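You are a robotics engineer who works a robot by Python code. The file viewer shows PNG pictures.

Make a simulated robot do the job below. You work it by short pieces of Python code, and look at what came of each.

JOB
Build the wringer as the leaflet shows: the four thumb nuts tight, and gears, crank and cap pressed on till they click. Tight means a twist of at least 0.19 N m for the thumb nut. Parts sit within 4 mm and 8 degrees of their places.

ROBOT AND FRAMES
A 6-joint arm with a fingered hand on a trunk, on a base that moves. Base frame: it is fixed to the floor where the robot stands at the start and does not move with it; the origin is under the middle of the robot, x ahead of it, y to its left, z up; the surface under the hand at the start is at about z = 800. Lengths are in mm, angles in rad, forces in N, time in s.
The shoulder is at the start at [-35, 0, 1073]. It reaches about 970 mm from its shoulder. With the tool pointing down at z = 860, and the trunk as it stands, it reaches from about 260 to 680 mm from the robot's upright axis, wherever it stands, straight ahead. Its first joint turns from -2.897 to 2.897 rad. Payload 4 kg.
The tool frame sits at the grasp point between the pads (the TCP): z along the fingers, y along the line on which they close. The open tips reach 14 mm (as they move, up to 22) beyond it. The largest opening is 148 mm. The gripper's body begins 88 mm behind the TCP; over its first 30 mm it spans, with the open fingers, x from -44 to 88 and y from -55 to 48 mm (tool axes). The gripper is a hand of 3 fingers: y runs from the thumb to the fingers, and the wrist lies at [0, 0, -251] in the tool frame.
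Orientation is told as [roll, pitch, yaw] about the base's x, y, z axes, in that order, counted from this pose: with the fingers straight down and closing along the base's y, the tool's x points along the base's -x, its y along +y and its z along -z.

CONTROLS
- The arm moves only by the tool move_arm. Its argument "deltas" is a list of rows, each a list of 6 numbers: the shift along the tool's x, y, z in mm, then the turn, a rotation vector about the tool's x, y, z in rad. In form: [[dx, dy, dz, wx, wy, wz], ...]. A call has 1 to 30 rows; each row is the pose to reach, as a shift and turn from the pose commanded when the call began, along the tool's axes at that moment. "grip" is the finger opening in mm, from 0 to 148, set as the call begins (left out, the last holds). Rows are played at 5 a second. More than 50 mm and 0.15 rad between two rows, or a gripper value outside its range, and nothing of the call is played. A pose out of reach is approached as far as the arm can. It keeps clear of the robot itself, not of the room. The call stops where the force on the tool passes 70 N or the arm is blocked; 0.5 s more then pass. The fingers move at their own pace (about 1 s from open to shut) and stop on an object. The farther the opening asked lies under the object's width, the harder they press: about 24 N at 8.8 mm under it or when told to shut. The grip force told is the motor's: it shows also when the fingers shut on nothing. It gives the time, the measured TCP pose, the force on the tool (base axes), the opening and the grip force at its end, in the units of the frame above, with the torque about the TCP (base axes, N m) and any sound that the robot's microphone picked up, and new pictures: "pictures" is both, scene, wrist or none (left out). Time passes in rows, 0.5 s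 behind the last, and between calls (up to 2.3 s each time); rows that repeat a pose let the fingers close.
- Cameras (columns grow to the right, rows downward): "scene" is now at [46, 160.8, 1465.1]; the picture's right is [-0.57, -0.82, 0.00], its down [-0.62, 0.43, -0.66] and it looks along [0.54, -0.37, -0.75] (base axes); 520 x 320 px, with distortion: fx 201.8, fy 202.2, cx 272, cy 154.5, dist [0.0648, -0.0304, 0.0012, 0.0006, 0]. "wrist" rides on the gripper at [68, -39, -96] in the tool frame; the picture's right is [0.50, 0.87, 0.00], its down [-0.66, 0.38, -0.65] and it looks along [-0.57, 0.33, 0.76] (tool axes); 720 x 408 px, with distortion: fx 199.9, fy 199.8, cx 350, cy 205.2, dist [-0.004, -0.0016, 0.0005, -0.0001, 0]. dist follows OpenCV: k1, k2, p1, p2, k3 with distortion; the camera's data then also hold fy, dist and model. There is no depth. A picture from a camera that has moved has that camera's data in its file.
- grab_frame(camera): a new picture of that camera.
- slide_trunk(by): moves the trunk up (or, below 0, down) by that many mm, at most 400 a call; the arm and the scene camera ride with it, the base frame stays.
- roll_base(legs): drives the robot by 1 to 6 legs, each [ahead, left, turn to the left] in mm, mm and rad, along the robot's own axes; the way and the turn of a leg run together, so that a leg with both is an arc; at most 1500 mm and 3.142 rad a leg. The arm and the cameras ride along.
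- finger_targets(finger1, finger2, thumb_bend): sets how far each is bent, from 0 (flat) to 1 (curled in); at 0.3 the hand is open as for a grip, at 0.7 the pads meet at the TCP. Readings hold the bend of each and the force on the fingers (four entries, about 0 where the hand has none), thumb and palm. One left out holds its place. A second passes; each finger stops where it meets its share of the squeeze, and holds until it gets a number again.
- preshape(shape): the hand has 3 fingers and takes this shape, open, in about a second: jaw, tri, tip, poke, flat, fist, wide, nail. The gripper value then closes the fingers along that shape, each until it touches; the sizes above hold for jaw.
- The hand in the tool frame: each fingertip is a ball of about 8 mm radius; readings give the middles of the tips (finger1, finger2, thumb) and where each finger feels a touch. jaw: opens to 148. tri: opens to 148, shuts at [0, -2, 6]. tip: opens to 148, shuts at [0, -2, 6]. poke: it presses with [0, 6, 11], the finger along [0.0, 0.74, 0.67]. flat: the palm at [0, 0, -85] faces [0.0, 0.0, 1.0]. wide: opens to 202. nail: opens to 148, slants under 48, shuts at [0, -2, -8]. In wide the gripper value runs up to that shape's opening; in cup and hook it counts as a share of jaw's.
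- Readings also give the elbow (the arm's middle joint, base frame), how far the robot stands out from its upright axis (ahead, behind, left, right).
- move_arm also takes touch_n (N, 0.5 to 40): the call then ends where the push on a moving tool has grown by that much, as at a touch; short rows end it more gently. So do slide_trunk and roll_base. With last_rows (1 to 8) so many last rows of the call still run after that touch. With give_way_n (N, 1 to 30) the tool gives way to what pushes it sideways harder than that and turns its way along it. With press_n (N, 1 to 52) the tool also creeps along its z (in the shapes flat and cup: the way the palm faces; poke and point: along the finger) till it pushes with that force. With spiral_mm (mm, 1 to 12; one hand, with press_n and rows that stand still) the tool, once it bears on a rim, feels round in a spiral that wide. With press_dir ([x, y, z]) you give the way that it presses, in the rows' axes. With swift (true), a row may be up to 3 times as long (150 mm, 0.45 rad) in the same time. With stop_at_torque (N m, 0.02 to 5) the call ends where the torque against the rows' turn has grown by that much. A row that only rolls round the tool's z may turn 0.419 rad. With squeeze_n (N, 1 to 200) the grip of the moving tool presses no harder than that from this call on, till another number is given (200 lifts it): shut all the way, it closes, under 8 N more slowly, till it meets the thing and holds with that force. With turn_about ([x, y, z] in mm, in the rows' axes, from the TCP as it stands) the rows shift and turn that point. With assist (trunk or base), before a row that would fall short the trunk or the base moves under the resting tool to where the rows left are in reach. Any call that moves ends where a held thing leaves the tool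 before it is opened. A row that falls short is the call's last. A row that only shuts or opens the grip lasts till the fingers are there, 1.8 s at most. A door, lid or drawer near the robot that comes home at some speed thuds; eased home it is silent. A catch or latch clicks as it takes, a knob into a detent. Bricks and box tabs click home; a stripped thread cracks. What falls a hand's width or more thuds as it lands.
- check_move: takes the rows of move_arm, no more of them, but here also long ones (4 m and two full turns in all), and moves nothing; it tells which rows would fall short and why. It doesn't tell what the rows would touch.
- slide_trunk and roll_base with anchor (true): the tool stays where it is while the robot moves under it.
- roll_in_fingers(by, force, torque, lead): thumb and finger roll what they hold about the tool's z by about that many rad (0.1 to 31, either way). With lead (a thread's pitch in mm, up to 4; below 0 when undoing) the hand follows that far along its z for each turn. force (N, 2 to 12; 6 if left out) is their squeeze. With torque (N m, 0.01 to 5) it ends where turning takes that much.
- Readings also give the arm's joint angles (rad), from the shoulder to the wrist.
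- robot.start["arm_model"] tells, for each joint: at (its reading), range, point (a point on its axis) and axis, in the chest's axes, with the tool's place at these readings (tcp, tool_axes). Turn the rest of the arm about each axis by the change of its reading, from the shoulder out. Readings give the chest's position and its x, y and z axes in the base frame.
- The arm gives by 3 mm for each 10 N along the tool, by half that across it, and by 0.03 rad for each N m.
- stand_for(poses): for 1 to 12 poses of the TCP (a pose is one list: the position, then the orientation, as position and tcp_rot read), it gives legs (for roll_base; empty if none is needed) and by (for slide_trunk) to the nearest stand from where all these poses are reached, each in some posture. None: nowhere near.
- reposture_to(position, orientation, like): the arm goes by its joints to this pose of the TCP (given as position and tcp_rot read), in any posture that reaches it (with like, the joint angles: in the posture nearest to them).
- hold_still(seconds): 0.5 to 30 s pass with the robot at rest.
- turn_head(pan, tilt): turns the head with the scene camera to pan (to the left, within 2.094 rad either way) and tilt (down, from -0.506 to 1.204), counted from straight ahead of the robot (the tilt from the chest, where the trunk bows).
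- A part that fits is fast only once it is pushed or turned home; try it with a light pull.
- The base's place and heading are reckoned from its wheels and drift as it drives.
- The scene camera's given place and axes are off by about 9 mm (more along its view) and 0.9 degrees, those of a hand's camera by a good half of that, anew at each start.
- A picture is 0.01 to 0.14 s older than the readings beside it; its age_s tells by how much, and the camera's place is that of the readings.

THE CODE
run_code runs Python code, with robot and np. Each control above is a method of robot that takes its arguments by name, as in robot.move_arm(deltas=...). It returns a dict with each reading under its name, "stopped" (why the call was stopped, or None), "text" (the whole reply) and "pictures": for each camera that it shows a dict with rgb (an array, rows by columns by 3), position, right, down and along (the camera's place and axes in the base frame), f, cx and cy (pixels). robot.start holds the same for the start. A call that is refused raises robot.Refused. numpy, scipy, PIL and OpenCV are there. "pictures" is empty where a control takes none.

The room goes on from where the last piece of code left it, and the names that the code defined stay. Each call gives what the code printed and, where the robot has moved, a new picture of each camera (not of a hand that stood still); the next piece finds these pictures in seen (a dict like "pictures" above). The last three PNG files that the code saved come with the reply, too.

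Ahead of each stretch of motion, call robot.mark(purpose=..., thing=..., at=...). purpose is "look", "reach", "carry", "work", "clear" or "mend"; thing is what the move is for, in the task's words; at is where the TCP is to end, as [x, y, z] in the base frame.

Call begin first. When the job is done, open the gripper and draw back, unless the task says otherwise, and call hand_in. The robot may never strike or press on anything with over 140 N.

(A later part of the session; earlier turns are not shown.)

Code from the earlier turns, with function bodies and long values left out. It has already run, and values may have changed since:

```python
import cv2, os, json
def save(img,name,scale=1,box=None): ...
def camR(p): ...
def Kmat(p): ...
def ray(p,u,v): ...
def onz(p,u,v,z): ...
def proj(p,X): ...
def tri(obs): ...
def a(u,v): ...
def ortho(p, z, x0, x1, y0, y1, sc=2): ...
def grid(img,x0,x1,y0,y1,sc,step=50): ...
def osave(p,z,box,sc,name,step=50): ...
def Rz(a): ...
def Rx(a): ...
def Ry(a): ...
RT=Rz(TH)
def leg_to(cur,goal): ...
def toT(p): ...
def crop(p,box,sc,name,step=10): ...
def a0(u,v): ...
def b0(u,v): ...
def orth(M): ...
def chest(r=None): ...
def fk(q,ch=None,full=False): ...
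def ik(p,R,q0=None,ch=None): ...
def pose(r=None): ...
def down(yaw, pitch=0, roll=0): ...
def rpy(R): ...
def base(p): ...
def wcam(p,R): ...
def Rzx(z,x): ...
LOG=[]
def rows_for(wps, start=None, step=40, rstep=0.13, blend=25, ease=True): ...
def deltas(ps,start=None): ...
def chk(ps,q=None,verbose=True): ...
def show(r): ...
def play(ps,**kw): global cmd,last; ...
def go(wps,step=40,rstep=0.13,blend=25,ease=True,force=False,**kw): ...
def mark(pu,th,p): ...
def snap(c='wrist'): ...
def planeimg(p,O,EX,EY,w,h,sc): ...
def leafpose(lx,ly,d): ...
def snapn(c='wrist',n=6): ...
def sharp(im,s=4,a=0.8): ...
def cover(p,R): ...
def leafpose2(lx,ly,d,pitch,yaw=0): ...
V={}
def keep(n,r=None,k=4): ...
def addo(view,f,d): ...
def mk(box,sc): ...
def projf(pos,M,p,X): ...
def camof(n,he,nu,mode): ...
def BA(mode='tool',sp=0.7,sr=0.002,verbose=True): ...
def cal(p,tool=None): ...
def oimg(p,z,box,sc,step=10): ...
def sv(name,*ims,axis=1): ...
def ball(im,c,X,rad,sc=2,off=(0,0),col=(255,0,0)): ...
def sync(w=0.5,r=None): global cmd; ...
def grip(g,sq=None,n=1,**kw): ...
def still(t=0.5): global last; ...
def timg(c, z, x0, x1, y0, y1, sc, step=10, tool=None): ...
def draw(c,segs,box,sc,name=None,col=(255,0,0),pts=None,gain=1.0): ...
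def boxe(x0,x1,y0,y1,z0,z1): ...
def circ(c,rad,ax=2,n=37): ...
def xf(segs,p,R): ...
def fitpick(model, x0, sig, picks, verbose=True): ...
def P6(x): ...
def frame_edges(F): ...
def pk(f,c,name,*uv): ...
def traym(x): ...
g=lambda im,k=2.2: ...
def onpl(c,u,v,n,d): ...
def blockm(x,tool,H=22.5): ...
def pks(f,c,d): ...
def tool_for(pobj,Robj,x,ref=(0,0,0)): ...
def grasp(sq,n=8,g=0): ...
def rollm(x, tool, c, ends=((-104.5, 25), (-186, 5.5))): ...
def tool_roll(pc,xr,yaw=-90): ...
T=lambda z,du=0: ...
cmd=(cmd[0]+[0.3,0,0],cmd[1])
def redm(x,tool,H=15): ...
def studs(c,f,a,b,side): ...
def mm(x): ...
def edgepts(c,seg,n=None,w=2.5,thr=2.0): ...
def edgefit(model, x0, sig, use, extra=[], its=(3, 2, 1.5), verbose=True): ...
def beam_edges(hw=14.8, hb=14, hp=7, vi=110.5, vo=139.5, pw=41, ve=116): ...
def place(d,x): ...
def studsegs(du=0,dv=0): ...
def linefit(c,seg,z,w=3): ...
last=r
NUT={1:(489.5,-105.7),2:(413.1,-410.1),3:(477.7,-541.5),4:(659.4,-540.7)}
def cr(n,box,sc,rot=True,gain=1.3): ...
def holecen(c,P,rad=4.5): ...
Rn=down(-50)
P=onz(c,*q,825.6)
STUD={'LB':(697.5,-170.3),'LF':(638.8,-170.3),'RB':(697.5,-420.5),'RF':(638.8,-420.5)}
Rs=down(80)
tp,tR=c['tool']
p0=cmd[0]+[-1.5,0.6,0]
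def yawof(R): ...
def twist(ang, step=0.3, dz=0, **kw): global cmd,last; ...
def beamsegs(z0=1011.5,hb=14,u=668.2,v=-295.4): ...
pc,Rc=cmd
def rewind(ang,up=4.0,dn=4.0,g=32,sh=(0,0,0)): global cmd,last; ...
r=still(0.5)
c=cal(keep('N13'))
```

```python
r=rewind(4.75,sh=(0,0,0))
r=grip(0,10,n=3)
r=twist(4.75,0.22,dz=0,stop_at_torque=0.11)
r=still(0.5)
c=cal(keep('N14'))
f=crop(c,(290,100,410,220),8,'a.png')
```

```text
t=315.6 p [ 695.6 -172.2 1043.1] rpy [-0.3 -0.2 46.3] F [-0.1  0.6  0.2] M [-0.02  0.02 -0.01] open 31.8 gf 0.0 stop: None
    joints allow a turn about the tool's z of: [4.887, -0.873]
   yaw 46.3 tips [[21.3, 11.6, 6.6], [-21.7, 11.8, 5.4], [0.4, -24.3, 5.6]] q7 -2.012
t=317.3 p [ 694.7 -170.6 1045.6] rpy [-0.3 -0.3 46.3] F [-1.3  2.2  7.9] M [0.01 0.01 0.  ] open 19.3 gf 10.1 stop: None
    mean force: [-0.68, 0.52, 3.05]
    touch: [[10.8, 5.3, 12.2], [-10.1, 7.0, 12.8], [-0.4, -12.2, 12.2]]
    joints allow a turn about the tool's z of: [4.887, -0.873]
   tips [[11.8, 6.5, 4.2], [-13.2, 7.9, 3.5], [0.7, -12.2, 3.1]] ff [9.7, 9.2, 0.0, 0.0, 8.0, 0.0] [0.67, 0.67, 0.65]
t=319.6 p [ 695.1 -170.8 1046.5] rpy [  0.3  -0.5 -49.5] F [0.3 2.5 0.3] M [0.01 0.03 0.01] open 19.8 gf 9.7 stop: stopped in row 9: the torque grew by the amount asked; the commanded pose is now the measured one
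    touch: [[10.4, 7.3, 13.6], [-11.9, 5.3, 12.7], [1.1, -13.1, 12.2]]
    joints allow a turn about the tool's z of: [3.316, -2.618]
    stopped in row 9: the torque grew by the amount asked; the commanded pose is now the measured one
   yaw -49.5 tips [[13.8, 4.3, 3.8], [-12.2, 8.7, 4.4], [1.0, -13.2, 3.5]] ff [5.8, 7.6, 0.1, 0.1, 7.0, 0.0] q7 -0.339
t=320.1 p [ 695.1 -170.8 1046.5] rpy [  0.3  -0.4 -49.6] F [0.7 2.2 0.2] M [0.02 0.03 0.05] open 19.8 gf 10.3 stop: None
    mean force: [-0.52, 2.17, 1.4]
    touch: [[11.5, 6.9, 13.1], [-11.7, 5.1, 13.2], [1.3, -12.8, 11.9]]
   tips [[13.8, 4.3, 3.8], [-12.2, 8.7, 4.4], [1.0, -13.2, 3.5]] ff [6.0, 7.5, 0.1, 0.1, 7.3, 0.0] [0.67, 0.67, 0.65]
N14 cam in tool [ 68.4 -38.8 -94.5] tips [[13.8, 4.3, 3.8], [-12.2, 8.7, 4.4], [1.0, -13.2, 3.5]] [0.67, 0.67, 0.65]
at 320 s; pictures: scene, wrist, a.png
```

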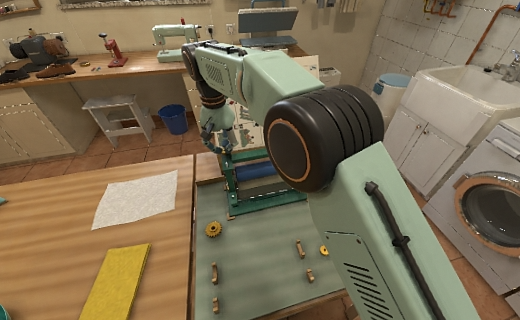

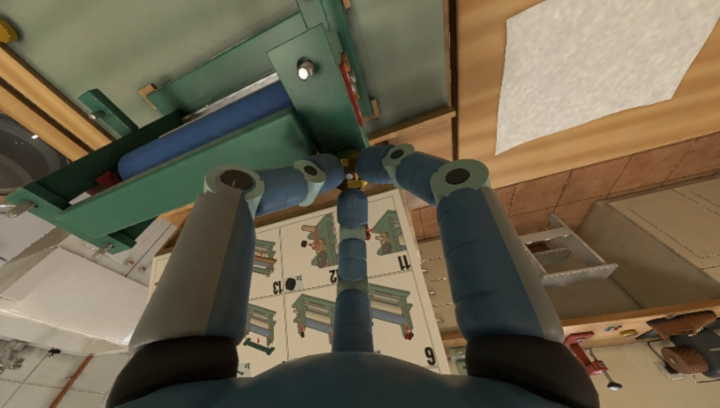

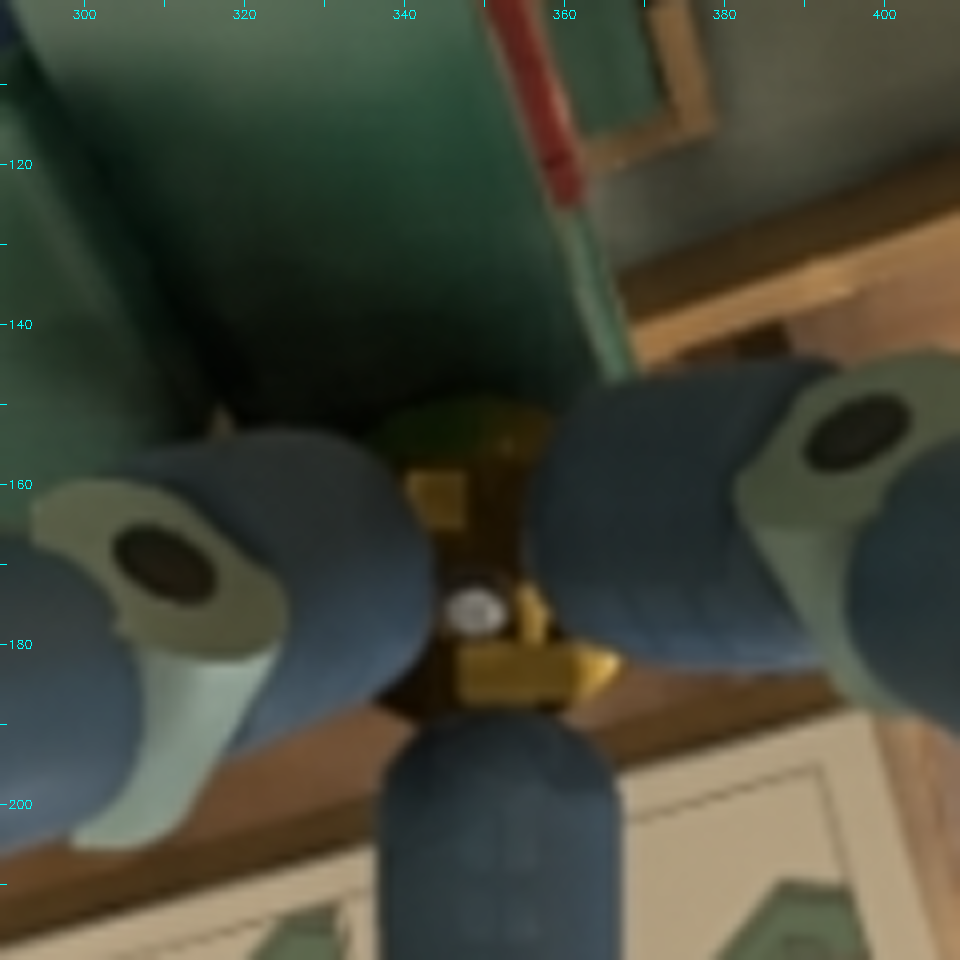

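```python
pc,Rc=cmd;Rt=down(-70)
r=play([(pc,Rc),(pc+[0.3,0.6,0],down(-60)),(pc+[0.3,0.6,-1],down(-68)),(pc+[0.3,0.6,-5],Rt),(pc+[0.3,0.6,-8],Rt)],grip=32)
print(r['fingertips'],r['finger forces'])
r=grip(0,20,n=4)
keep('N15')
r=twist(1.15,0.05,stop_at_torque=0.24)
r=still(0.5)
c=cal(keep('N16'))
sv('a.png',*[cv2.resize(np.clip(V[n]['rgb'][130:220,300:400]*1.5,0,255).astype(np.uint8),None,fx=7,fy=7,interpolation=cv2.INTER_CUBIC) for n in ('N15','N16')])
```

```text
t=322.0 p [ 696.1 -169.5 1037.7] rpy [ -0.1  -0.1 -70.2] F [ 0.1 -0.3  0.3] M [-0.02  0.01 -0.02] open 30.7 gf 0.1 stop: None
    joints allow a turn about the tool's z of: [2.967, -2.967]
[[20.9, 11.4, 5.3], [-20.5, 12.4, 6.5], [0.4, -23.4, 6.0]] [0.0, 0.0, 0.0, 0.0, 0.3, 0.0]
t=323.6 p [ 696.4 -170.7 1037.3] rpy [ -0.1  -0.1 -70.2] F [-0.6 -0.2  0.7] M [-0.02 -0.02 -0.03] open 19.9 gf 13.9 stop: None
    mean force: [-0.48, -0.44, -0.02]
    touch: [[11.7, 6.8, 5.8], [-10.2, 6.0, 5.6], [-0.5, -12.8, 6.2]]
    joints allow a turn about the tool's z of: [2.967, -2.967]
   tips [[15.0, 8.8, 6.1], [-15.3, 8.3, 5.7], [0.4, -18.1, 6.6]] ff [12.3, 12.7, 0.0, 0.0, 14.1, 0.0] [0.65, 0.65, 0.64]
N15 cam in tool [ 66.2 -40.7 -95. ] tips [[15.0, 8.8, 6.1], [-15.3, 8.3, 5.7], [0.4, -18.1, 6.6]] [0.65, 0.65, 0.64]
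t=326.6 p [ 696.4 -171.2 1037.2] rpy [ -0.3  -0.2 -89.9] F [-0.8 -2.3  0.2] M [-0.02  0.05  0.22] open 19.5 gf 20.2 stop: stopped in row 8: the torque grew by the amount asked; the commanded pose is now the measured one
    touch: [[12.2, 6.2, 5.5], [-9.7, 7.1, 5.6], [1.1, -13.4, 6.2]]
    joints allow a turn about the tool's z of: [2.618, -3.316]
    stopped in row 8: the torque grew by the amount asked; the commanded pose is now the measured one
   yaw -89.9 tips [[16.8, 7.6, 5.9], [-12.7, 9.4, 4.4], [0.4, -18.1, 6.6]] ff [20.0, 19.6, 0.0, 0.0, 21.3, 0.1] q7 0.363
t=327.1 p [ 696.4 -171.2 1037.2] rpy [ -0.3  -0.2 -89.9] F [-0.2 -0.   0.7] M [-0.01  0.02  0.25] open 19.5 gf 19.6 stop: None
    mean force: [-0.47, -0.88, 0.13]
    touch: [[11.4, 5.1, 6.2], [-10.1, 5.3, 5.5], [1.1, -13.2, 6.4]]
   tips [[16.8, 7.6, 5.9], [-14.0, 9.4, 5.5], [0.4, -18.1, 6.6]] ff [19.6, 19.8, 0.1, 0.0, 21.4, 0.1] [0.65, 0.66, 0.65]
N16 cam in tool [ 68.6 -39.8 -95. ] tips [[16.8, 7.6, 5.9], [-14.0, 9.4, 5.5], [0.4, -18.1, 6.6]] [0.65, 0.66, 0.65]
at 327 s; pictures: scene, wrist, a.png
```

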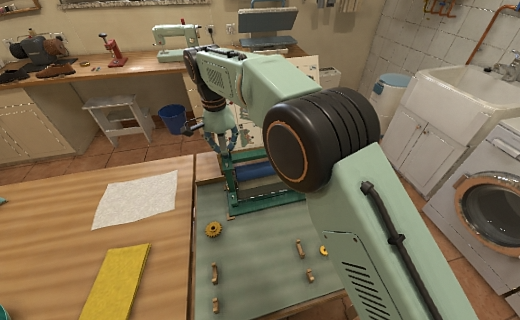

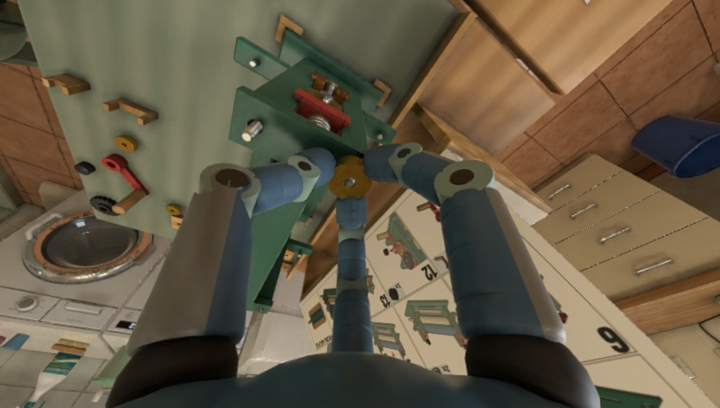

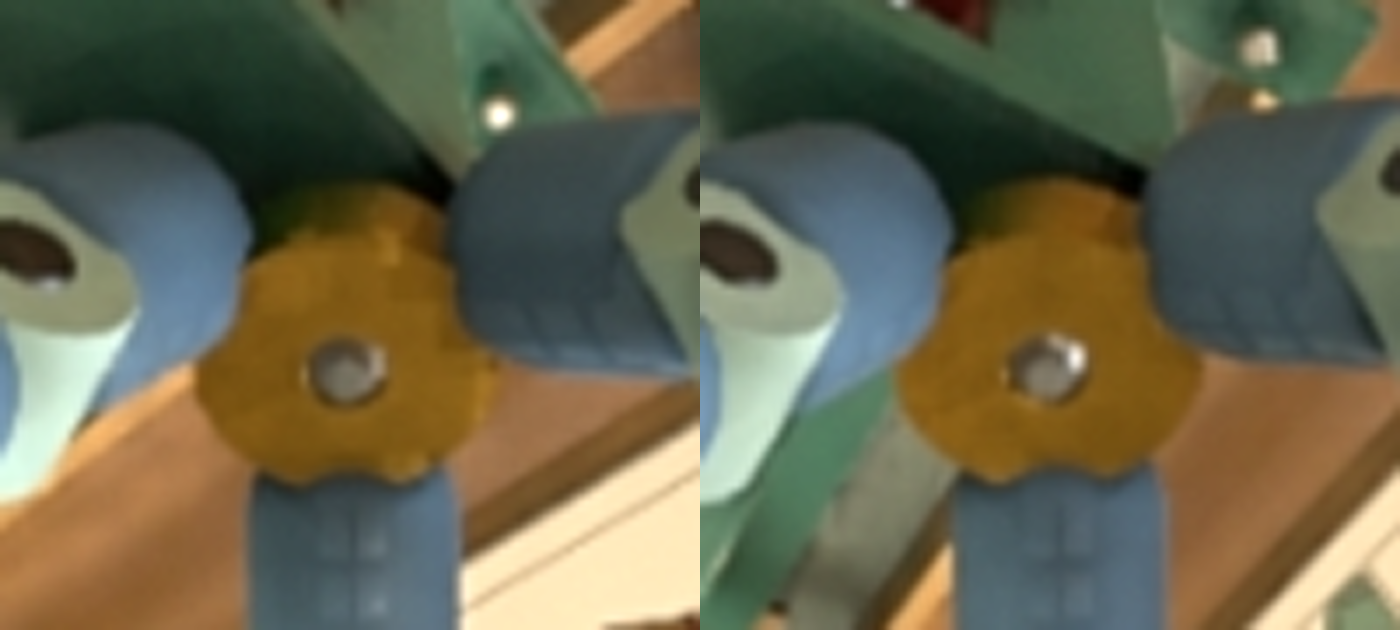

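```python
r=twist(0.06,0.03)
m1=r['moment'][2]
r=still(0.5);print(m1,r['moment'])
print(r['text'])
```

```text
t=327.9 p [ 696.3 -171.2 1037.1] rpy [ -0.4  -0.3 -93. ] F [-0.4 -0.8 -0.1] M [0.04 0.02 0.27] open 19.4 gf 19.9 stop: None
    touch: [[10.7, 7.4, 6.2], [-9.9, 5.9, 6.1], [1.3, -12.6, 6.7]]
    joints allow a turn about the tool's z of: [2.443, -3.316]
   yaw -93.0 tips [[16.8, 7.6, 5.9], [-14.0, 9.4, 5.5], [0.4, -18.1, 6.6]] ff [19.8, 20.0, 0.0, 0.1, 21.4, 0.0] q7 0.417
t=328.4 p [ 696.3 -171.2 1037.1] rpy [ -0.4  -0.3 -93. ] F [-0.7 -0.5  0.4] M [0.03 0.   0.32] open 19.5 gf 19.9 stop: None
    mean force: [0.58, 0.34, 0.05]
    touch: [[11.0, 7.2, 6.2], [-10.1, 5.7, 6.4], [0.8, -13.5, 6.1]]
   tips [[16.8, 7.6, 5.9], [-14.0, 9.4, 5.5], [0.4, -18.1, 6.6]] ff [19.8, 20.3, 0.1, 0.1, 21.1, 0.0] [0.65, 0.66, 0.65]
0.27 [0.03, 0.01, 0.32]
time: 328.4
position: [715.9, 39.9, 1037.1]
tcp_rot: [-0.007, -0.005, -1.326]
contact_force: [-0.5, -0.7, 0.4]
mean force: [0.58, 0.34, 0.05]
moment: [0.03, 0.01, 0.32]
opening: 19.5
grip_force: 19.9
shape: tip
bend: [0.65, 0.66, 0.65]
finger forces: [19.8, 20.3, 0.1, 0.1, 21.1, 0.0]
fingertips: [[16.8, 7.6, 5.9], [-14.0, 9.4, 5.5], [0.4, -18.1, 6.6]]
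touch: [[11.0, 7.2, 6.2], [-10.1, 5.7, 6.4], [0.8, -13.5, 6.1]]
joint angles: [-0.365, 0.653, 0.0, 0.915, -0.063, 1.422, 0.417]
elbow: [441.1, -170.0, 1303.5]
trunk travel left (down, up): [-225.0, 92.0]
robot x, y, heading: [230.5, -332.2, 0.293]
stands out: [624.0, 302.0, 352.0, 260.0]
chest position: [167.8, -348.8, 1078.3]
chest axes: [[0.9441, 0.2834, -0.1686], [-0.2875, 0.9578, 0.0], [0.1615, 0.0485, 0.9857]]
head pan, tilt: [-0.25, 0.752]
at 328 s; pictures: scene, wrist
```

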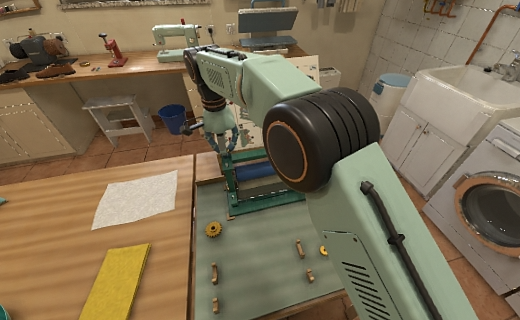

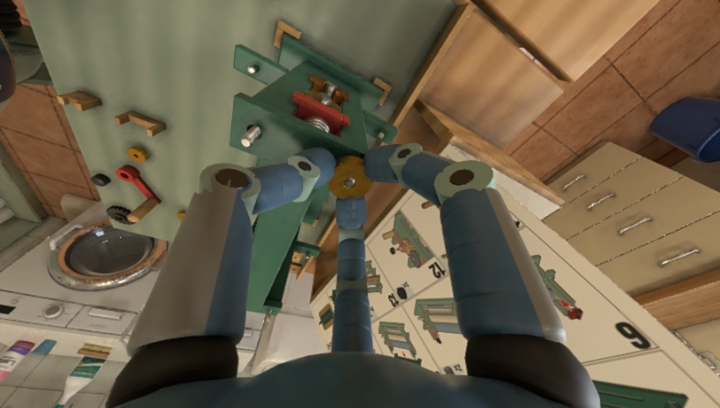

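```python
def to_nut(k,yaw,via,name):
    global c,P,tp,tR,Rn
    Rn=down(yaw);pn=np.r_[NUT[k],862.];pc,Rc=cmd
    mark('clear','thumb nut',pc+[0,0,40])
    r=play([(pc,Rc),(pc+[0,0,4],Rc),(pc+[0,0,20],Rc)],grip=46,squeeze_n=11)
    mark('reach','thumb nut',np.r_[NUT[k],830.])
    r=go([(pc+[0,0,50],Rc)]+via+[(pn+[0,0,70],Rn),(pn,Rn)],step=45,rstep=.145,blend=35)
    c=cal(keep(name))
    q=holecen(c,np.r_[NUT[k],825.6],5);P=onz(c,*q,825.6);tp,tR=c['tool'];print(P,P-tp)
    draw(c,[circ(P,13.25)],(250,60,450,260),4,'a.png',pts=[q])
to_nut(2,8,[(np.array([560,-300,1070.]),down(-45))],'N20')
```

```text
t=330.3 p [ 696.2 -171.5 1056.4] rpy [ -0.2  -0.2 -93.5] F [-0.2 -0.9  0.1] M [ 0.02  0.   -0.02] open 46.2 gf 0.1 stop: None
    joints allow a turn about the tool's z of: [2.443, -3.316]
rows 16 ik err 0.0 margins [2.49 1.41 0.15 2.8  0.47 1.17] qend [ 0.08  0.16  0.    2.41  0.04  0.4  -1.83]
t=334.0 p [ 412.7 -409.8  860.5] rpy [-0.2  0.   7.8] F [-0.6  0.5  0.6] M [ 0.01 -0.01  0.01] open 46.2 gf 0.0 stop: None
    joints allow a turn about the tool's z of: [4.712, -1.222]
N20 cam in tool [ 68.9 -39.8 -96.4] tips [[26.1, 15.3, 6.0], [-26.8, 15.9, 5.4], [0.0, -31.1, 5.8]] [0.58, 0.58, 0.58]
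[ 412.994 -410.718  825.6  ] [  0.267  -0.943 -34.9  ]
at 334 s; pictures: scene, wrist, a.png
```

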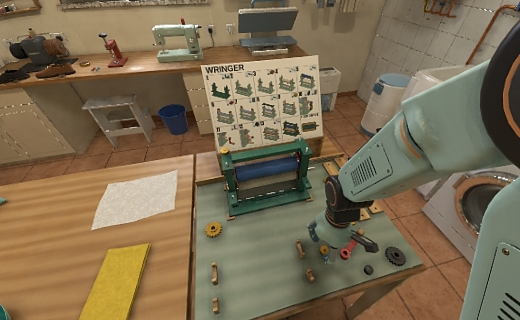

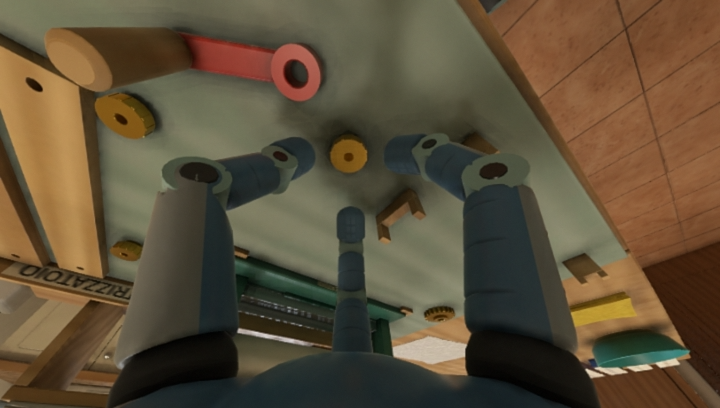

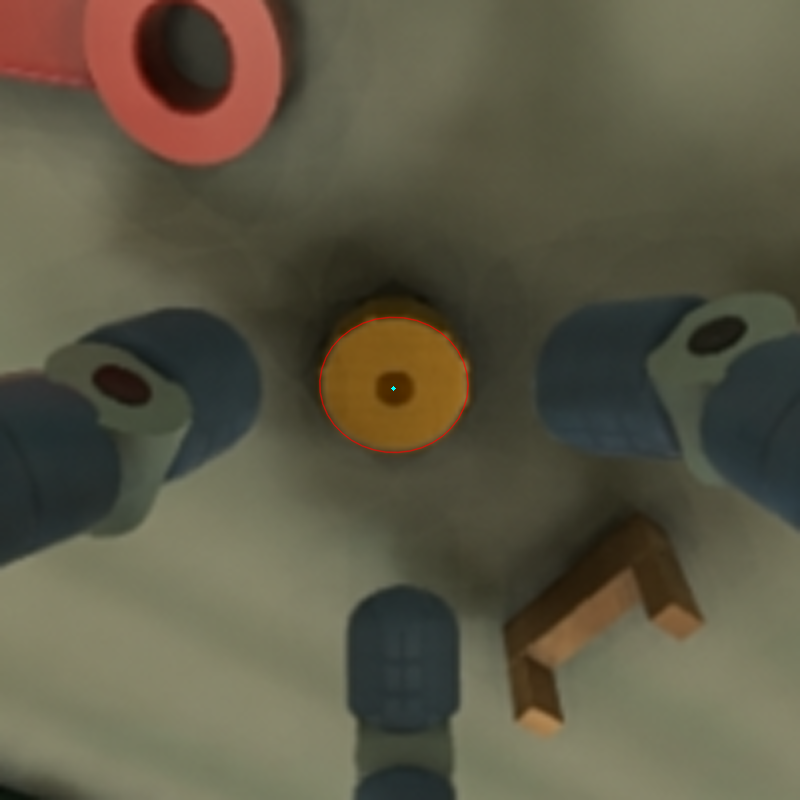

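```python
def pick_and_hover(st,yaw,via,name):
    global c,tp,tR,Rs,f
    d=P-tp;pg=cmd[0]+[d[0],d[1],829.3-tp[2]]
    r=go([(pg+[0,0,12],Rn),(pg,Rn)],step=18,blend=5)
    r=grasp(11,n=4)
    if not(15<r['opening']<28): print('GRASP?');return
    Rs=down(yaw);ph=np.r_[STUD[st],1084.]
    mark('carry','thumb nut',np.r_[STUD[st],1042.])
    r=go([(cmd[0]+[0,0,60],Rn)]+via+[(ph+[-12,0,12],down(yaw-3)),(ph,Rs)],step=45,rstep=.145,blend=40)
    c=cal(keep(name));tp,tR=c['tool']
    f=crop(c,(310,120,390,210),11,'a.png')
STUD={'LB':(695.6,-170.3),'LF':(637.2,-170.3),'RB':(696.5,-420.5),'RF':(638.0,-420.5)}
pick_and_hover('LF',96,[(np.array([530,-260,1085.]),down(65))],'N21')
```

```text
rows 2 ik err 0.0 margins [2.78 1.67 0.15 2.82 1.65 1.16] qend [ 0.08  0.25  0.    2.42  0.05  0.3  -1.84]
t=334.9 p [ 413.8 -410.1  828.9] rpy [-0.2  0.   7.8] F [-0.4 -0.2  0. ] M [-0.03 -0.    0.01] open 46.2 gf 0.1 stop: None
    joints allow a turn about the tool's z of: [4.887, -1.222]
t=336.7 p [ 413.8 -410.   829. ] rpy [-0.2  0.   7.8] F [-0.6 -0.7  0.4] M [-0.02 -0.03 -0.03] open 19.9 gf 8.3 stop: None
    mean force: [0.16, -0.06, -0.01]
    touch: [[11.8, 6.9, 5.6], [-10.5, 6.4, 5.4], [0.3, -10.8, 5.8]]
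    joints allow a turn about the tool's z of: [4.887, -1.222]
   tips [[16.7, 9.2, 6.2], [-15.9, 8.7, 4.7], [0.3, -17.5, 6.7]] ff [7.3, 7.0, 0.0, 0.1, 7.9, 0.0] [0.64, 0.65, 0.65]
rows 13 ik err 0.0 margins [2.45 1.47 0.15 2.79 0.62 0.17] qend [-0.41  0.44  0.    1.16 -0.07  1.39 -2.83]
t=339.9 p [ 636.6 -170.3 1083.3] rpy [-0.2  0.2 95.8] F [ 0.2 -0.2 -0.1] M [-0.03  0.01 -0.01] open 19.6 gf 7.6 stop: None
    touch: [[11.0, 7.3, 5.9], [-11.2, 6.3, 6.8], [-0.2, -12.2, 5.9]]
    joints allow a turn about the tool's z of: [5.76, -0.175]
N21 cam in tool [ 69.3 -40.7 -94.4] tips [[17.0, 9.6, 6.4], [-15.9, 8.7, 4.7], [0.3, -17.5, 6.7]] [0.64, 0.65, 0.65]
at 340 s; pictures: scene, wrist, a.png
```

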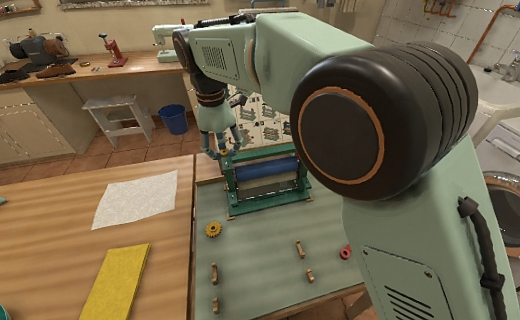

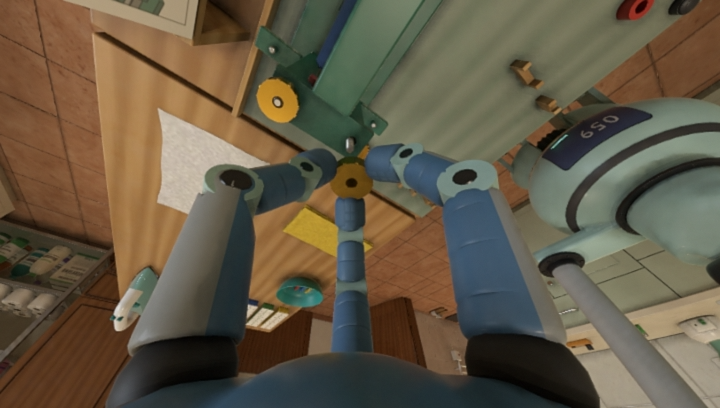

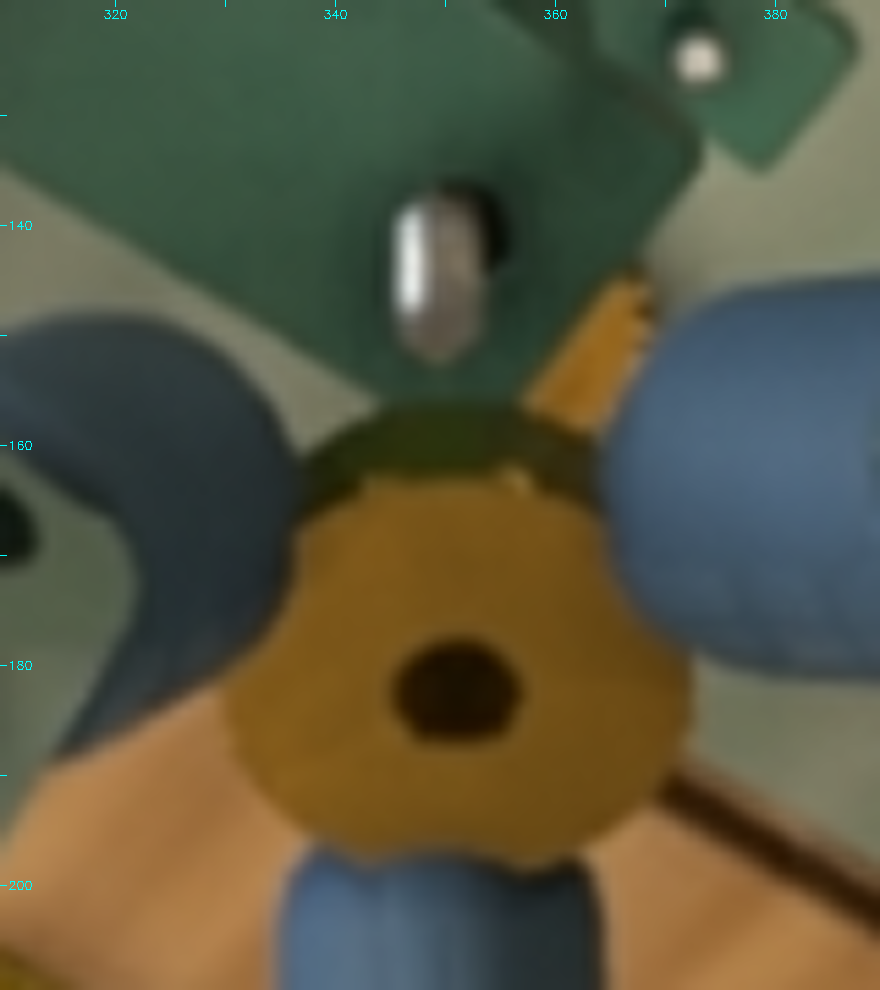

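```python
def set_on(nut_uv,stud_uv,name):
    global c,f,p0
    Nn=onz(c,*f(*nut_uv)[1:],tp[2]-3.3);St=onz(c,*f(*stud_uv)[1:],1036)
    d=St-Nn;print('nut in tool',(tR.T@(Nn-tp)).round(2),'stud',St.round(2),'d',d.round(2))
    p0=cmd[0]+[d[0],d[1],0];dz=cmd[0][2]-tp[2]
    r=go([(np.r_[p0[:2],1058+dz],Rs)],step=14)
    r=go([(np.r_[p0[:2],1037+dz],Rs)],step=2.5,ease=False,touch_n=2.8)
    print(r['fingertips'],r['finger forces'])
    c=cal(keep(name));f=crop(c,(310,120,390,210),11,'a.png');return r
r=set_on((457,692),(438,330),'N22')
```

```text
nut in tool [0.51 0.89 3.3 ] stud [ 636.56 -170.39 1036.  ] d [  0.74   0.49 -44.  ]
rows 2 ik err 0.0 margins [2.45 1.61 1.15 2.79 0.65 0.17] qend [-0.41  0.45  0.    1.21 -0.07  1.32 -2.83]
t=340.8 p [ 638.4 -170.3 1058.9] rpy [-0.2  0.2 95.7] F [-0.5 -0.  -1.2] M [ 0.03 -0.02  0.01] open 19.5 gf 7.9 stop: None
    touch: [[12.2, 7.4, 5.9], [-10.8, 6.4, 5.7], [-1.0, -11.6, 5.9]]
    joints allow a turn about the tool's z of: [5.76, -0.175]
rows 9 ik err 0.0 margins [2.46 1.6  1.18 2.79 0.69 0.17] qend [-0.4   0.46  0.    1.26 -0.07  1.27 -2.83]
t=343.1 p [ 638.2 -169.3 1042.7] rpy [-0.3  0.2 95.7] F [0.4 0.3 1.1] M [-0.01  0.   -0.01] open 19.9 gf 9.8 stop: stopped in row 9: the force on the tool changed by as much as was asked; the commanded pose now lies on the row's line, as far along as the tool got
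    touch: [[12.1, 7.3, 5.3], [-11.1, 5.5, 4.6], [-0.3, -12.1, 5.7]]
    joints allow a turn about the tool's z of: [5.76, -0.175]
    stopped in row 9: the force on the tool changed by as much as was asked; the commanded pose now lies on the row's line, as far along as the tool got
[[16.0, 9.3, 6.5], [-15.9, 8.7, 4.7], [0.3, -17.5, 6.7]] [9.1, 9.0, 0.1, 0.0, 9.9, 0.0]
N22 cam in tool [ 69.2 -39.8 -94.6] tips [[16.0, 9.3, 6.5], [-15.9, 8.7, 4.7], [0.3, -17.5, 6.7]] [0.64, 0.65, 0.65]
at 343 s; pictures: scene, wrist, a.png
```

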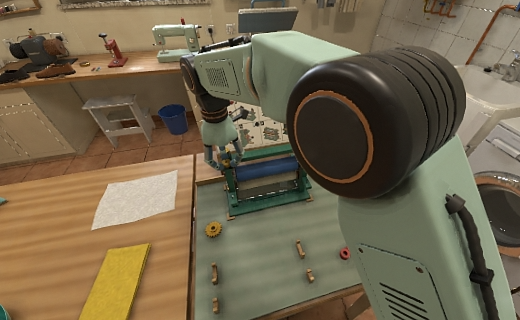

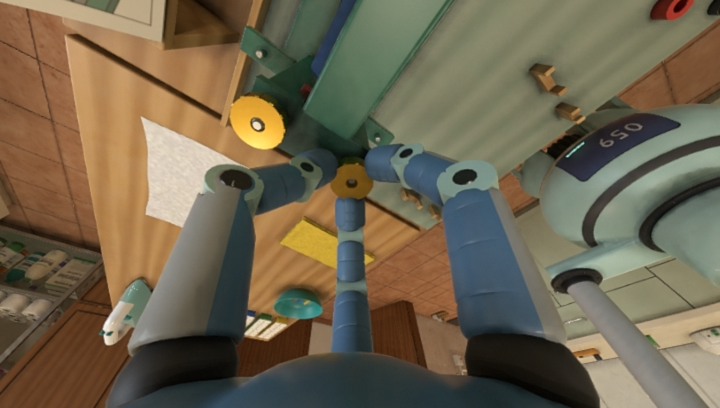

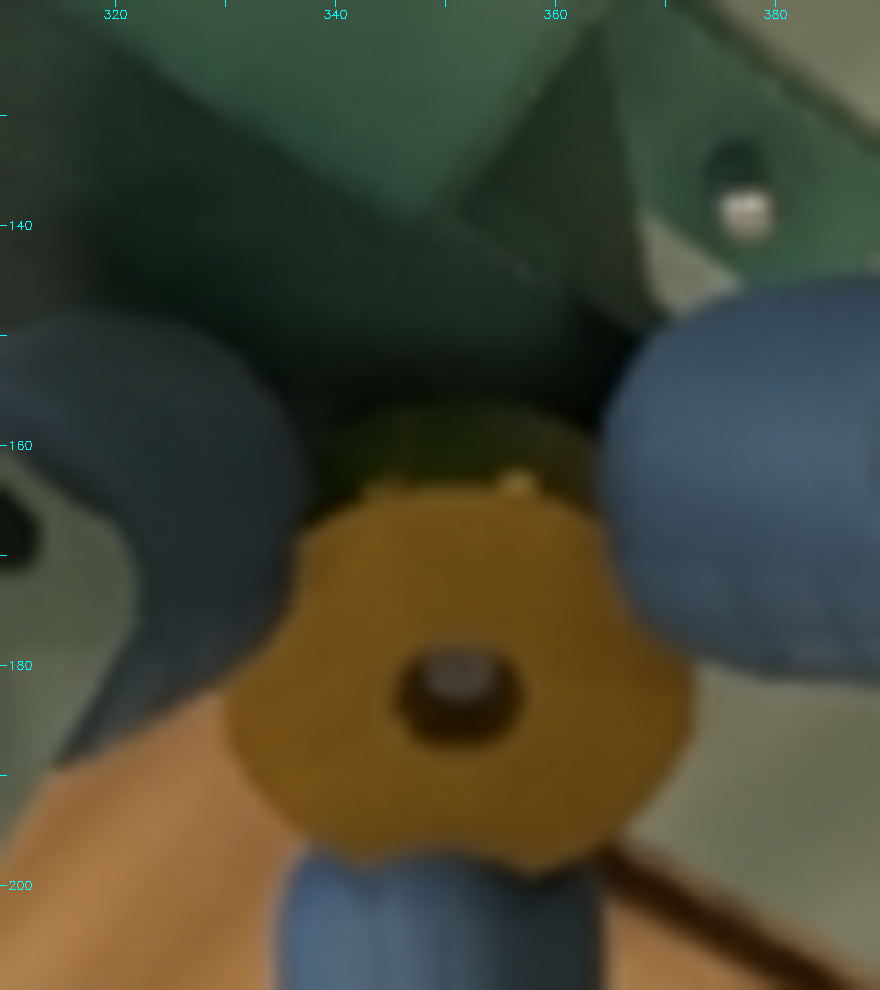

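```python
def nutz(name=None):
    p=snapn('wrist',3);im=p['rgb'].astype(float);q=np.array([349.5,181.])
    yy,xx=np.mgrid[165:197,334:366];a_=im[165:197,334:366];ratio=(a_[...,2]+4)/(a_[...,0]+4);red=a_[...,0]-a_[...,2]
    for it in range(5):
        m_=np.hypot(xx-q[0],(yy-q[1])*1.2)<8.5;ring=(np.hypot(xx-q[0],(yy-q[1])*1.2)<12)&~m_
        w=np.clip(0.75*np.median(red[ring])-red,0,0.35*np.median(red[ring]))*m_;q=np.array([(w*xx).sum(),(w*yy).sum()])/w.sum()
    z=2.6+(183.06-q[1])/1.05
    print('   hole px',q.round(2),'-> nut top at tool z %.1f'%z)
    if name: V[name]=p
    return z,q
def room(): 
    return 2.93-last['joint angles'][6]
def side(r):
    F=RT.T@np.array(r.get('mean force',r['contact_force']));return np.r_[np.clip(0.3*F[:2]*(abs(F[:2])>1.5),-1.5,1.5),0]
mark('work','thumb nut',cmd[0]-[0,0,5])
r=twist(room(),0.33,press_n=2,stop_at_torque=0.14)
nutz('N23')
if not r['stopped']:
    r=rewind(last['joint angles'][6]+2.9,4,3.2,sh=side(r));nutz('N24')
sv('a.png',*[cv2.resize(np.clip(V[n]['rgb'][140:215,315:385]*1.5,0,255).astype(np.uint8),None,fx=7,fy=7,interpolation=cv2.INTER_CUBIC) for n in ('N22','N23','N24') if n in V])
```

```text
t=347.2 p [ 637.9 -170.3 1040.9] rpy [ -0.1   0.2 126.1] F [ 0.7 -0.1  1.6] M [ 0.02 -0.02  0.06] open 19.8 gf 10.6 stop: None
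    touch: [[11.9, 7.0, 5.9], [-11.4, 6.3, 4.6], [0.2, -11.8, 6.1]]
    joints allow a turn about the tool's z of: [0.0, -5.934]
   yaw 126.1 tips [[16.0, 9.3, 6.5], [-15.9, 8.7, 4.7], [0.3, -17.5, 6.7]] ff [9.7, 9.5, 0.0, 0.0, 11.2, 0.0] q7 2.93
   hole px [350.99 182.36] -> nut top at tool z 3.3
t=351.9 p [ 637.9 -170.8 1040.9] rpy [ -0.1   0.1 100.2] F [ 0.8 -0.6  0.4] M [-0.03 -0.03  0.02] open 31.8 gf 0.1 stop: None
    joints allow a turn about the tool's z of: [5.76, 0.0]
   yaw 100.2 tips [[20.6, 11.5, 5.3], [-20.8, 12.6, 4.6], [-0.5, -23.3, 5.2]] q7 -2.904
   hole px [350.45 182.56] -> nut top at tool z 3.1
at 352 s; pictures: scene, wrist, a.png
```

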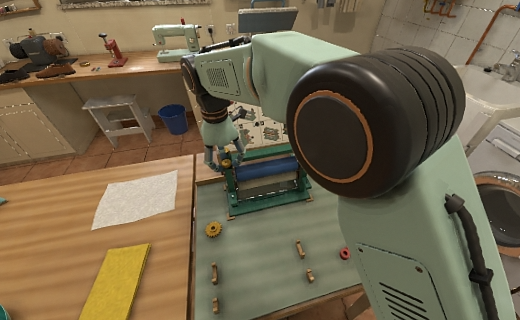

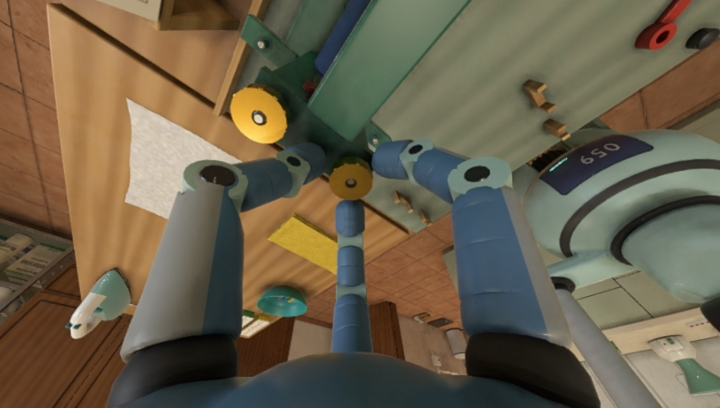

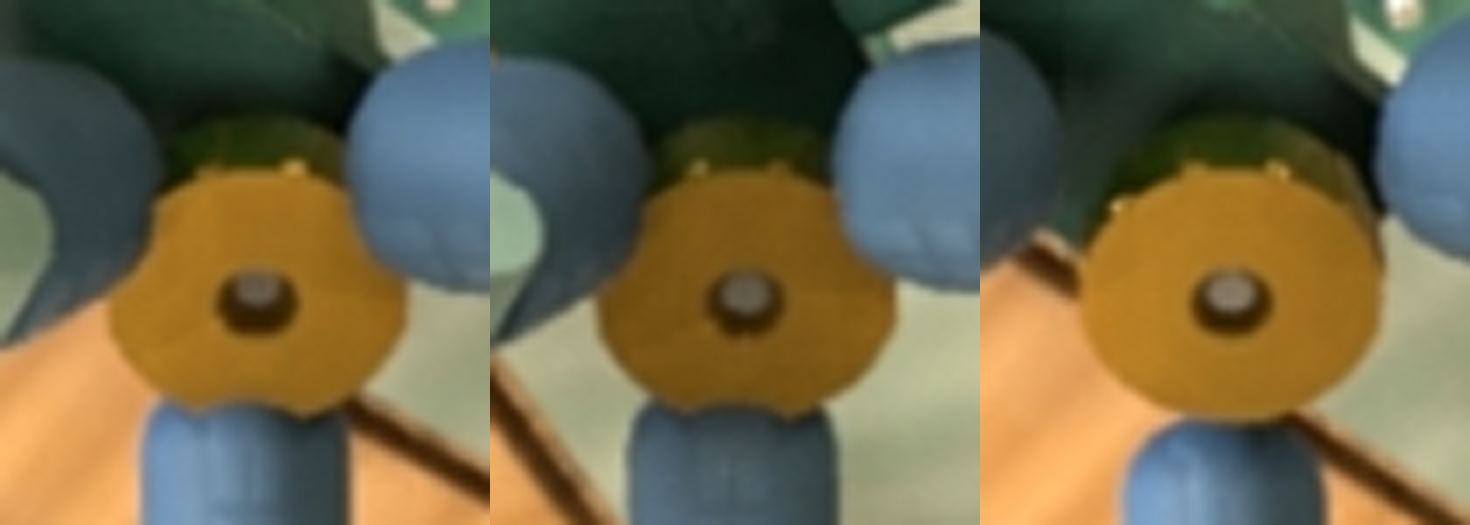

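```python
def stroke(want,step=0.33,tq=0.12):
    # want: nut top's tool z at which to close
    global cmd
    z,q=nutz();dz=float(np.clip(want-z,-1.5,1.5))
    if abs(dz)<0.4: dz=0
    r=play([(cmd[0]+[0,0,dz],cmd[1])]*3,grip=0,squeeze_n=10)
    r=twist(room(),step,stop_at_torque=tq);nutz('Nx');return r
for want in (3.6,4.4,5.3):
    r=stroke(want)
    if r['stopped']: break
    r=rewind(last['joint angles'][6]+2.9,4,4,sh=side(r))
nutz('N25')
sv('a.png',*[cv2.resize(np.clip(V[n]['rgb'][140:215,315:385]*1.5,0,255).astype(np.uint8),None,fx=7,fy=7,interpolation=cv2.INTER_CUBIC) for n in ('N24','Nx','N25') if n in V])
```

```text
hole px [350.44 182.56] -> nut top at tool z 3.1
t=352.9 p [ 638.  -170.8 1040.9] rpy [ -0.1   0.2 100.2] F [-0.2 -0.4  0.4] M [ 0.01 -0.02 -0.01] open 21.8 gf 7.4 stop: None
    mean force: [0.12, 0.28, 0.16]
    touch: [[11.0, 7.7, 5.5], [-10.5, 5.8, 5.1], [0.2, -12.5, 6.2]]
    joints allow a turn about the tool's z of: [5.76, 0.0]
t=357.3 p [ 638.1 -170.6 1040.9] rpy [  0.    0.2 126.1] F [ 0.   0.1 -0.9] M [ 0.04 -0.01  0.03] open 21.8 gf 10.0 stop: None
    touch: [[11.4, 7.0, 4.6], [-10.7, 6.4, 4.7], [-0.3, -12.9, 6.1]]
    joints allow a turn about the tool's z of: [0.0, -5.934]
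   yaw 126.1 tips [[16.2, 8.8, 5.0], [-16.0, 9.2, 4.5], [0.2, -17.0, 6.1]] ff [9.2, 7.9, 0.0, 0.0, 8.4, 0.0] q7 2.929
   hole px [350.32 181.95] -> nut top at tool z 3.7
t=362.6 p [ 638.3 -170.  1042.6] rpy [ -0.3   0.  100.1] F [-0.2 -1.1  0. ] M [ 0.    0.01 -0.02] open 32.4 gf 0.0 stop: None
    joints allow a turn about the tool's z of: [5.76, 0.0]
   yaw 100.1 tips [[21.2, 12.0, 7.1], [-21.6, 11.3, 6.6], [-0.6, -24.0, 6.5]] q7 -2.902
   hole px [351.11 181.22] -> nut top at tool z 4.3
t=363.8 p [ 638.3 -170.2 1042.6] rpy [ -0.3   0.  100. ] F [0.4 0.1 0. ] M [ 0.05 -0.01 -0.01] open 21.1 gf 6.8 stop: None
    mean force: [0.24, 0.21, 0.33]
    touch: [[12.0, 5.8, 5.8], [-11.7, 7.6, 5.2], [-0.6, -12.2, 5.8]]
    joints allow a turn about the tool's z of: [5.76, 0.0]
t=367.9 p [ 638.2 -169.9 1041. ] rpy [ -0.1   0.2 125.7] F [-0.1  0.4  0.2] M [-0.01  0.    0.06] open 22.0 gf 8.4 stop: None
    touch: [[11.1, 6.1, 6.3], [-11.5, 6.1, 4.9], [-0.6, -12.3, 5.6]]
    joints allow a turn about the tool's z of: [0.0, -5.934]
   yaw 125.7 tips [[15.9, 8.7, 6.2], [-16.0, 8.6, 4.6], [0.5, -16.8, 5.3]] ff [6.5, 6.1, 0.0, 0.0, 6.6, 0.0] q7 2.934
   hole px [350.3 181.1] -> nut top at tool z 4.5
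t=372.6 p [ 638.3 -169.9 1041.2] rpy [ -0.    0.2 100.1] F [-0.1 -0.1  0.5] M [ 0.02 -0.03  0.01] open 32.4 gf 0.1 stop: None
    joints allow a turn about the tool's z of: [5.76, 0.0]
   yaw 100.1 tips [[21.2, 11.0, 5.9], [-20.2, 12.1, 6.0], [-0.3, -23.1, 6.3]] q7 -2.904
   hole px [350.62 180.94] -> nut top at tool z 4.6
t=374.0 p [ 637.9 -169.4 1042.2] rpy [  0.    0.2 100.1] F [-0.8 -1.9  0.2] M [-0.   -0.01  0.01] open 22.8 gf 10.6 stop: None
    mean force: [-0.37, -0.73, -0.16]
    touch: [[10.4, 6.0, 5.9], [-10.6, 6.8, 6.1], [-1.6, -12.1, 5.5]]
    joints allow a turn about the tool's z of: [5.76, 0.0]
t=378.2 p [ 637.5 -169.4 1042.3] rpy [  0.1   0.1 126.1] F [-0.7 -0.6  0.5] M [0.   0.   0.01] open 21.8 gf 7.0 stop: None
    touch: [[11.1, 6.4, 6.7], [-11.2, 5.5, 7.3], [0.4, -12.9, 6.6]]
    joints allow a turn about the tool's z of: [0.0, -5.934]
   yaw 126.1 tips [[16.1, 9.2, 6.1], [-15.7, 8.6, 6.6], [-0.3, -18.3, 5.4]] ff [8.7, 9.4, 0.0, 0.0, 8.1, 0.0] q7 2.927
   hole px [349.08 178.69] -> nut top at tool z 6.8
t=382.8 p [ 637.9 -169.  1042.3] rpy [-0.3  0.  99.9] F [0.7 0.4 0.4] M [-0.02 -0.02 -0.03] open 32.0 gf 0.0 stop: None
    joints allow a turn about the tool's z of: [5.76, 0.0]
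   yaw 99.9 tips [[21.5, 12.1, 6.4], [-21.3, 12.3, 6.2], [-0.1, -23.0, 5.4]] q7 -2.899
   hole px [350.18 178.87] -> nut top at tool z 6.6
at 383 s; pictures: scene, wrist, a.png
```

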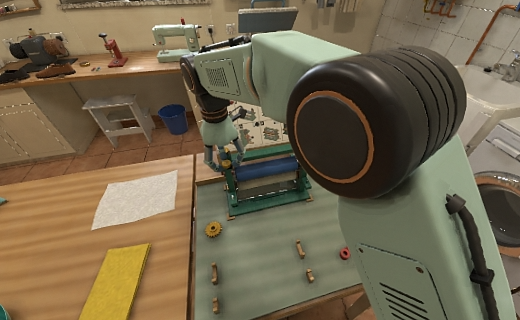

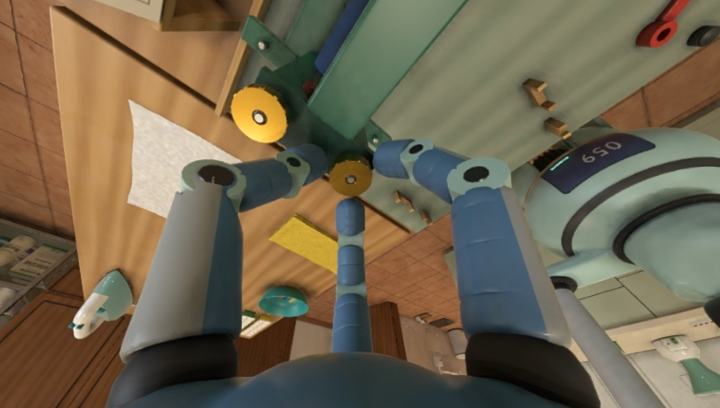

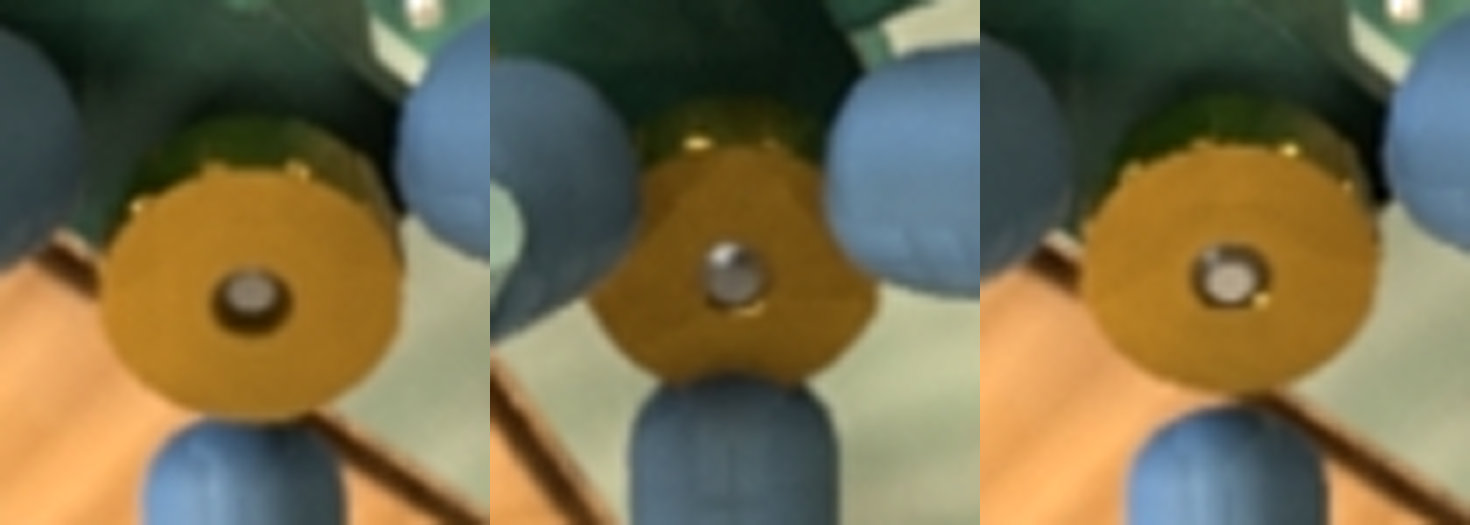

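```python
r=stroke(5.7,0.22,0.11)
print(r['fingertips'],r['finger forces'],r['text'].split('touch:')[1].split('\n')[0])
```

```text
hole px [350.18 178.86] -> nut top at tool z 6.6
t=384.2 p [ 637.3 -170.5 1040.6] rpy [-0.2  0.2 99.8] F [ 0.  -0.6  0.4] M [-0.    0.02  0.01] open 21.3 gf 10.2 stop: None
    mean force: [0.12, -0.51, 0.07]
    touch: [[11.3, 6.1, 6.3], [-10.9, 6.8, 5.6], [-1.1, -12.1, 5.9]]
    joints allow a turn about the tool's z of: [5.76, 0.0]
t=388.7 p [ 637.7 -170.5 1044.9] rpy [   0.3    0.3 -125.1] F [ 0.3 -1.2  1.5] M [-0.01  0.06 -0.02] open 19.8 gf 9.8 stop: stopped in row 19: the torque grew by the amount asked; the commanded pose is now the measured one
    touch: [[12.9, 3.1, 12.5], [-9.8, 6.7, 12.6], [-1.3, -12.8, 11.7]]
    joints allow a turn about the tool's z of: [1.92, -4.014]
    stopped in row 19: the torque grew by the amount asked; the commanded pose is now the measured one
   yaw -125.1 tips [[14.2, 4.3, 4.6], [-11.2, 10.8, 4.4], [-0.1, -13.6, 2.9]] ff [5.7, 7.5, 0.1, 0.1, 8.9, 0.0] q7 1.028
   hole px [338.6  174.12] -> nut top at tool z 11.1
[[14.2, 4.3, 4.6], [-11.2, 10.8, 4.4], [-0.1, -13.6, 2.9]] [5.7, 7.5, 0.1, 0.1, 8.9, 0.0]  [[12.9, 3.1, 12.5], [-9.8, 6.7, 12.6], [-1.3, -12.8, 11.7]]
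at 389 s; pictures: scene, wrist
```

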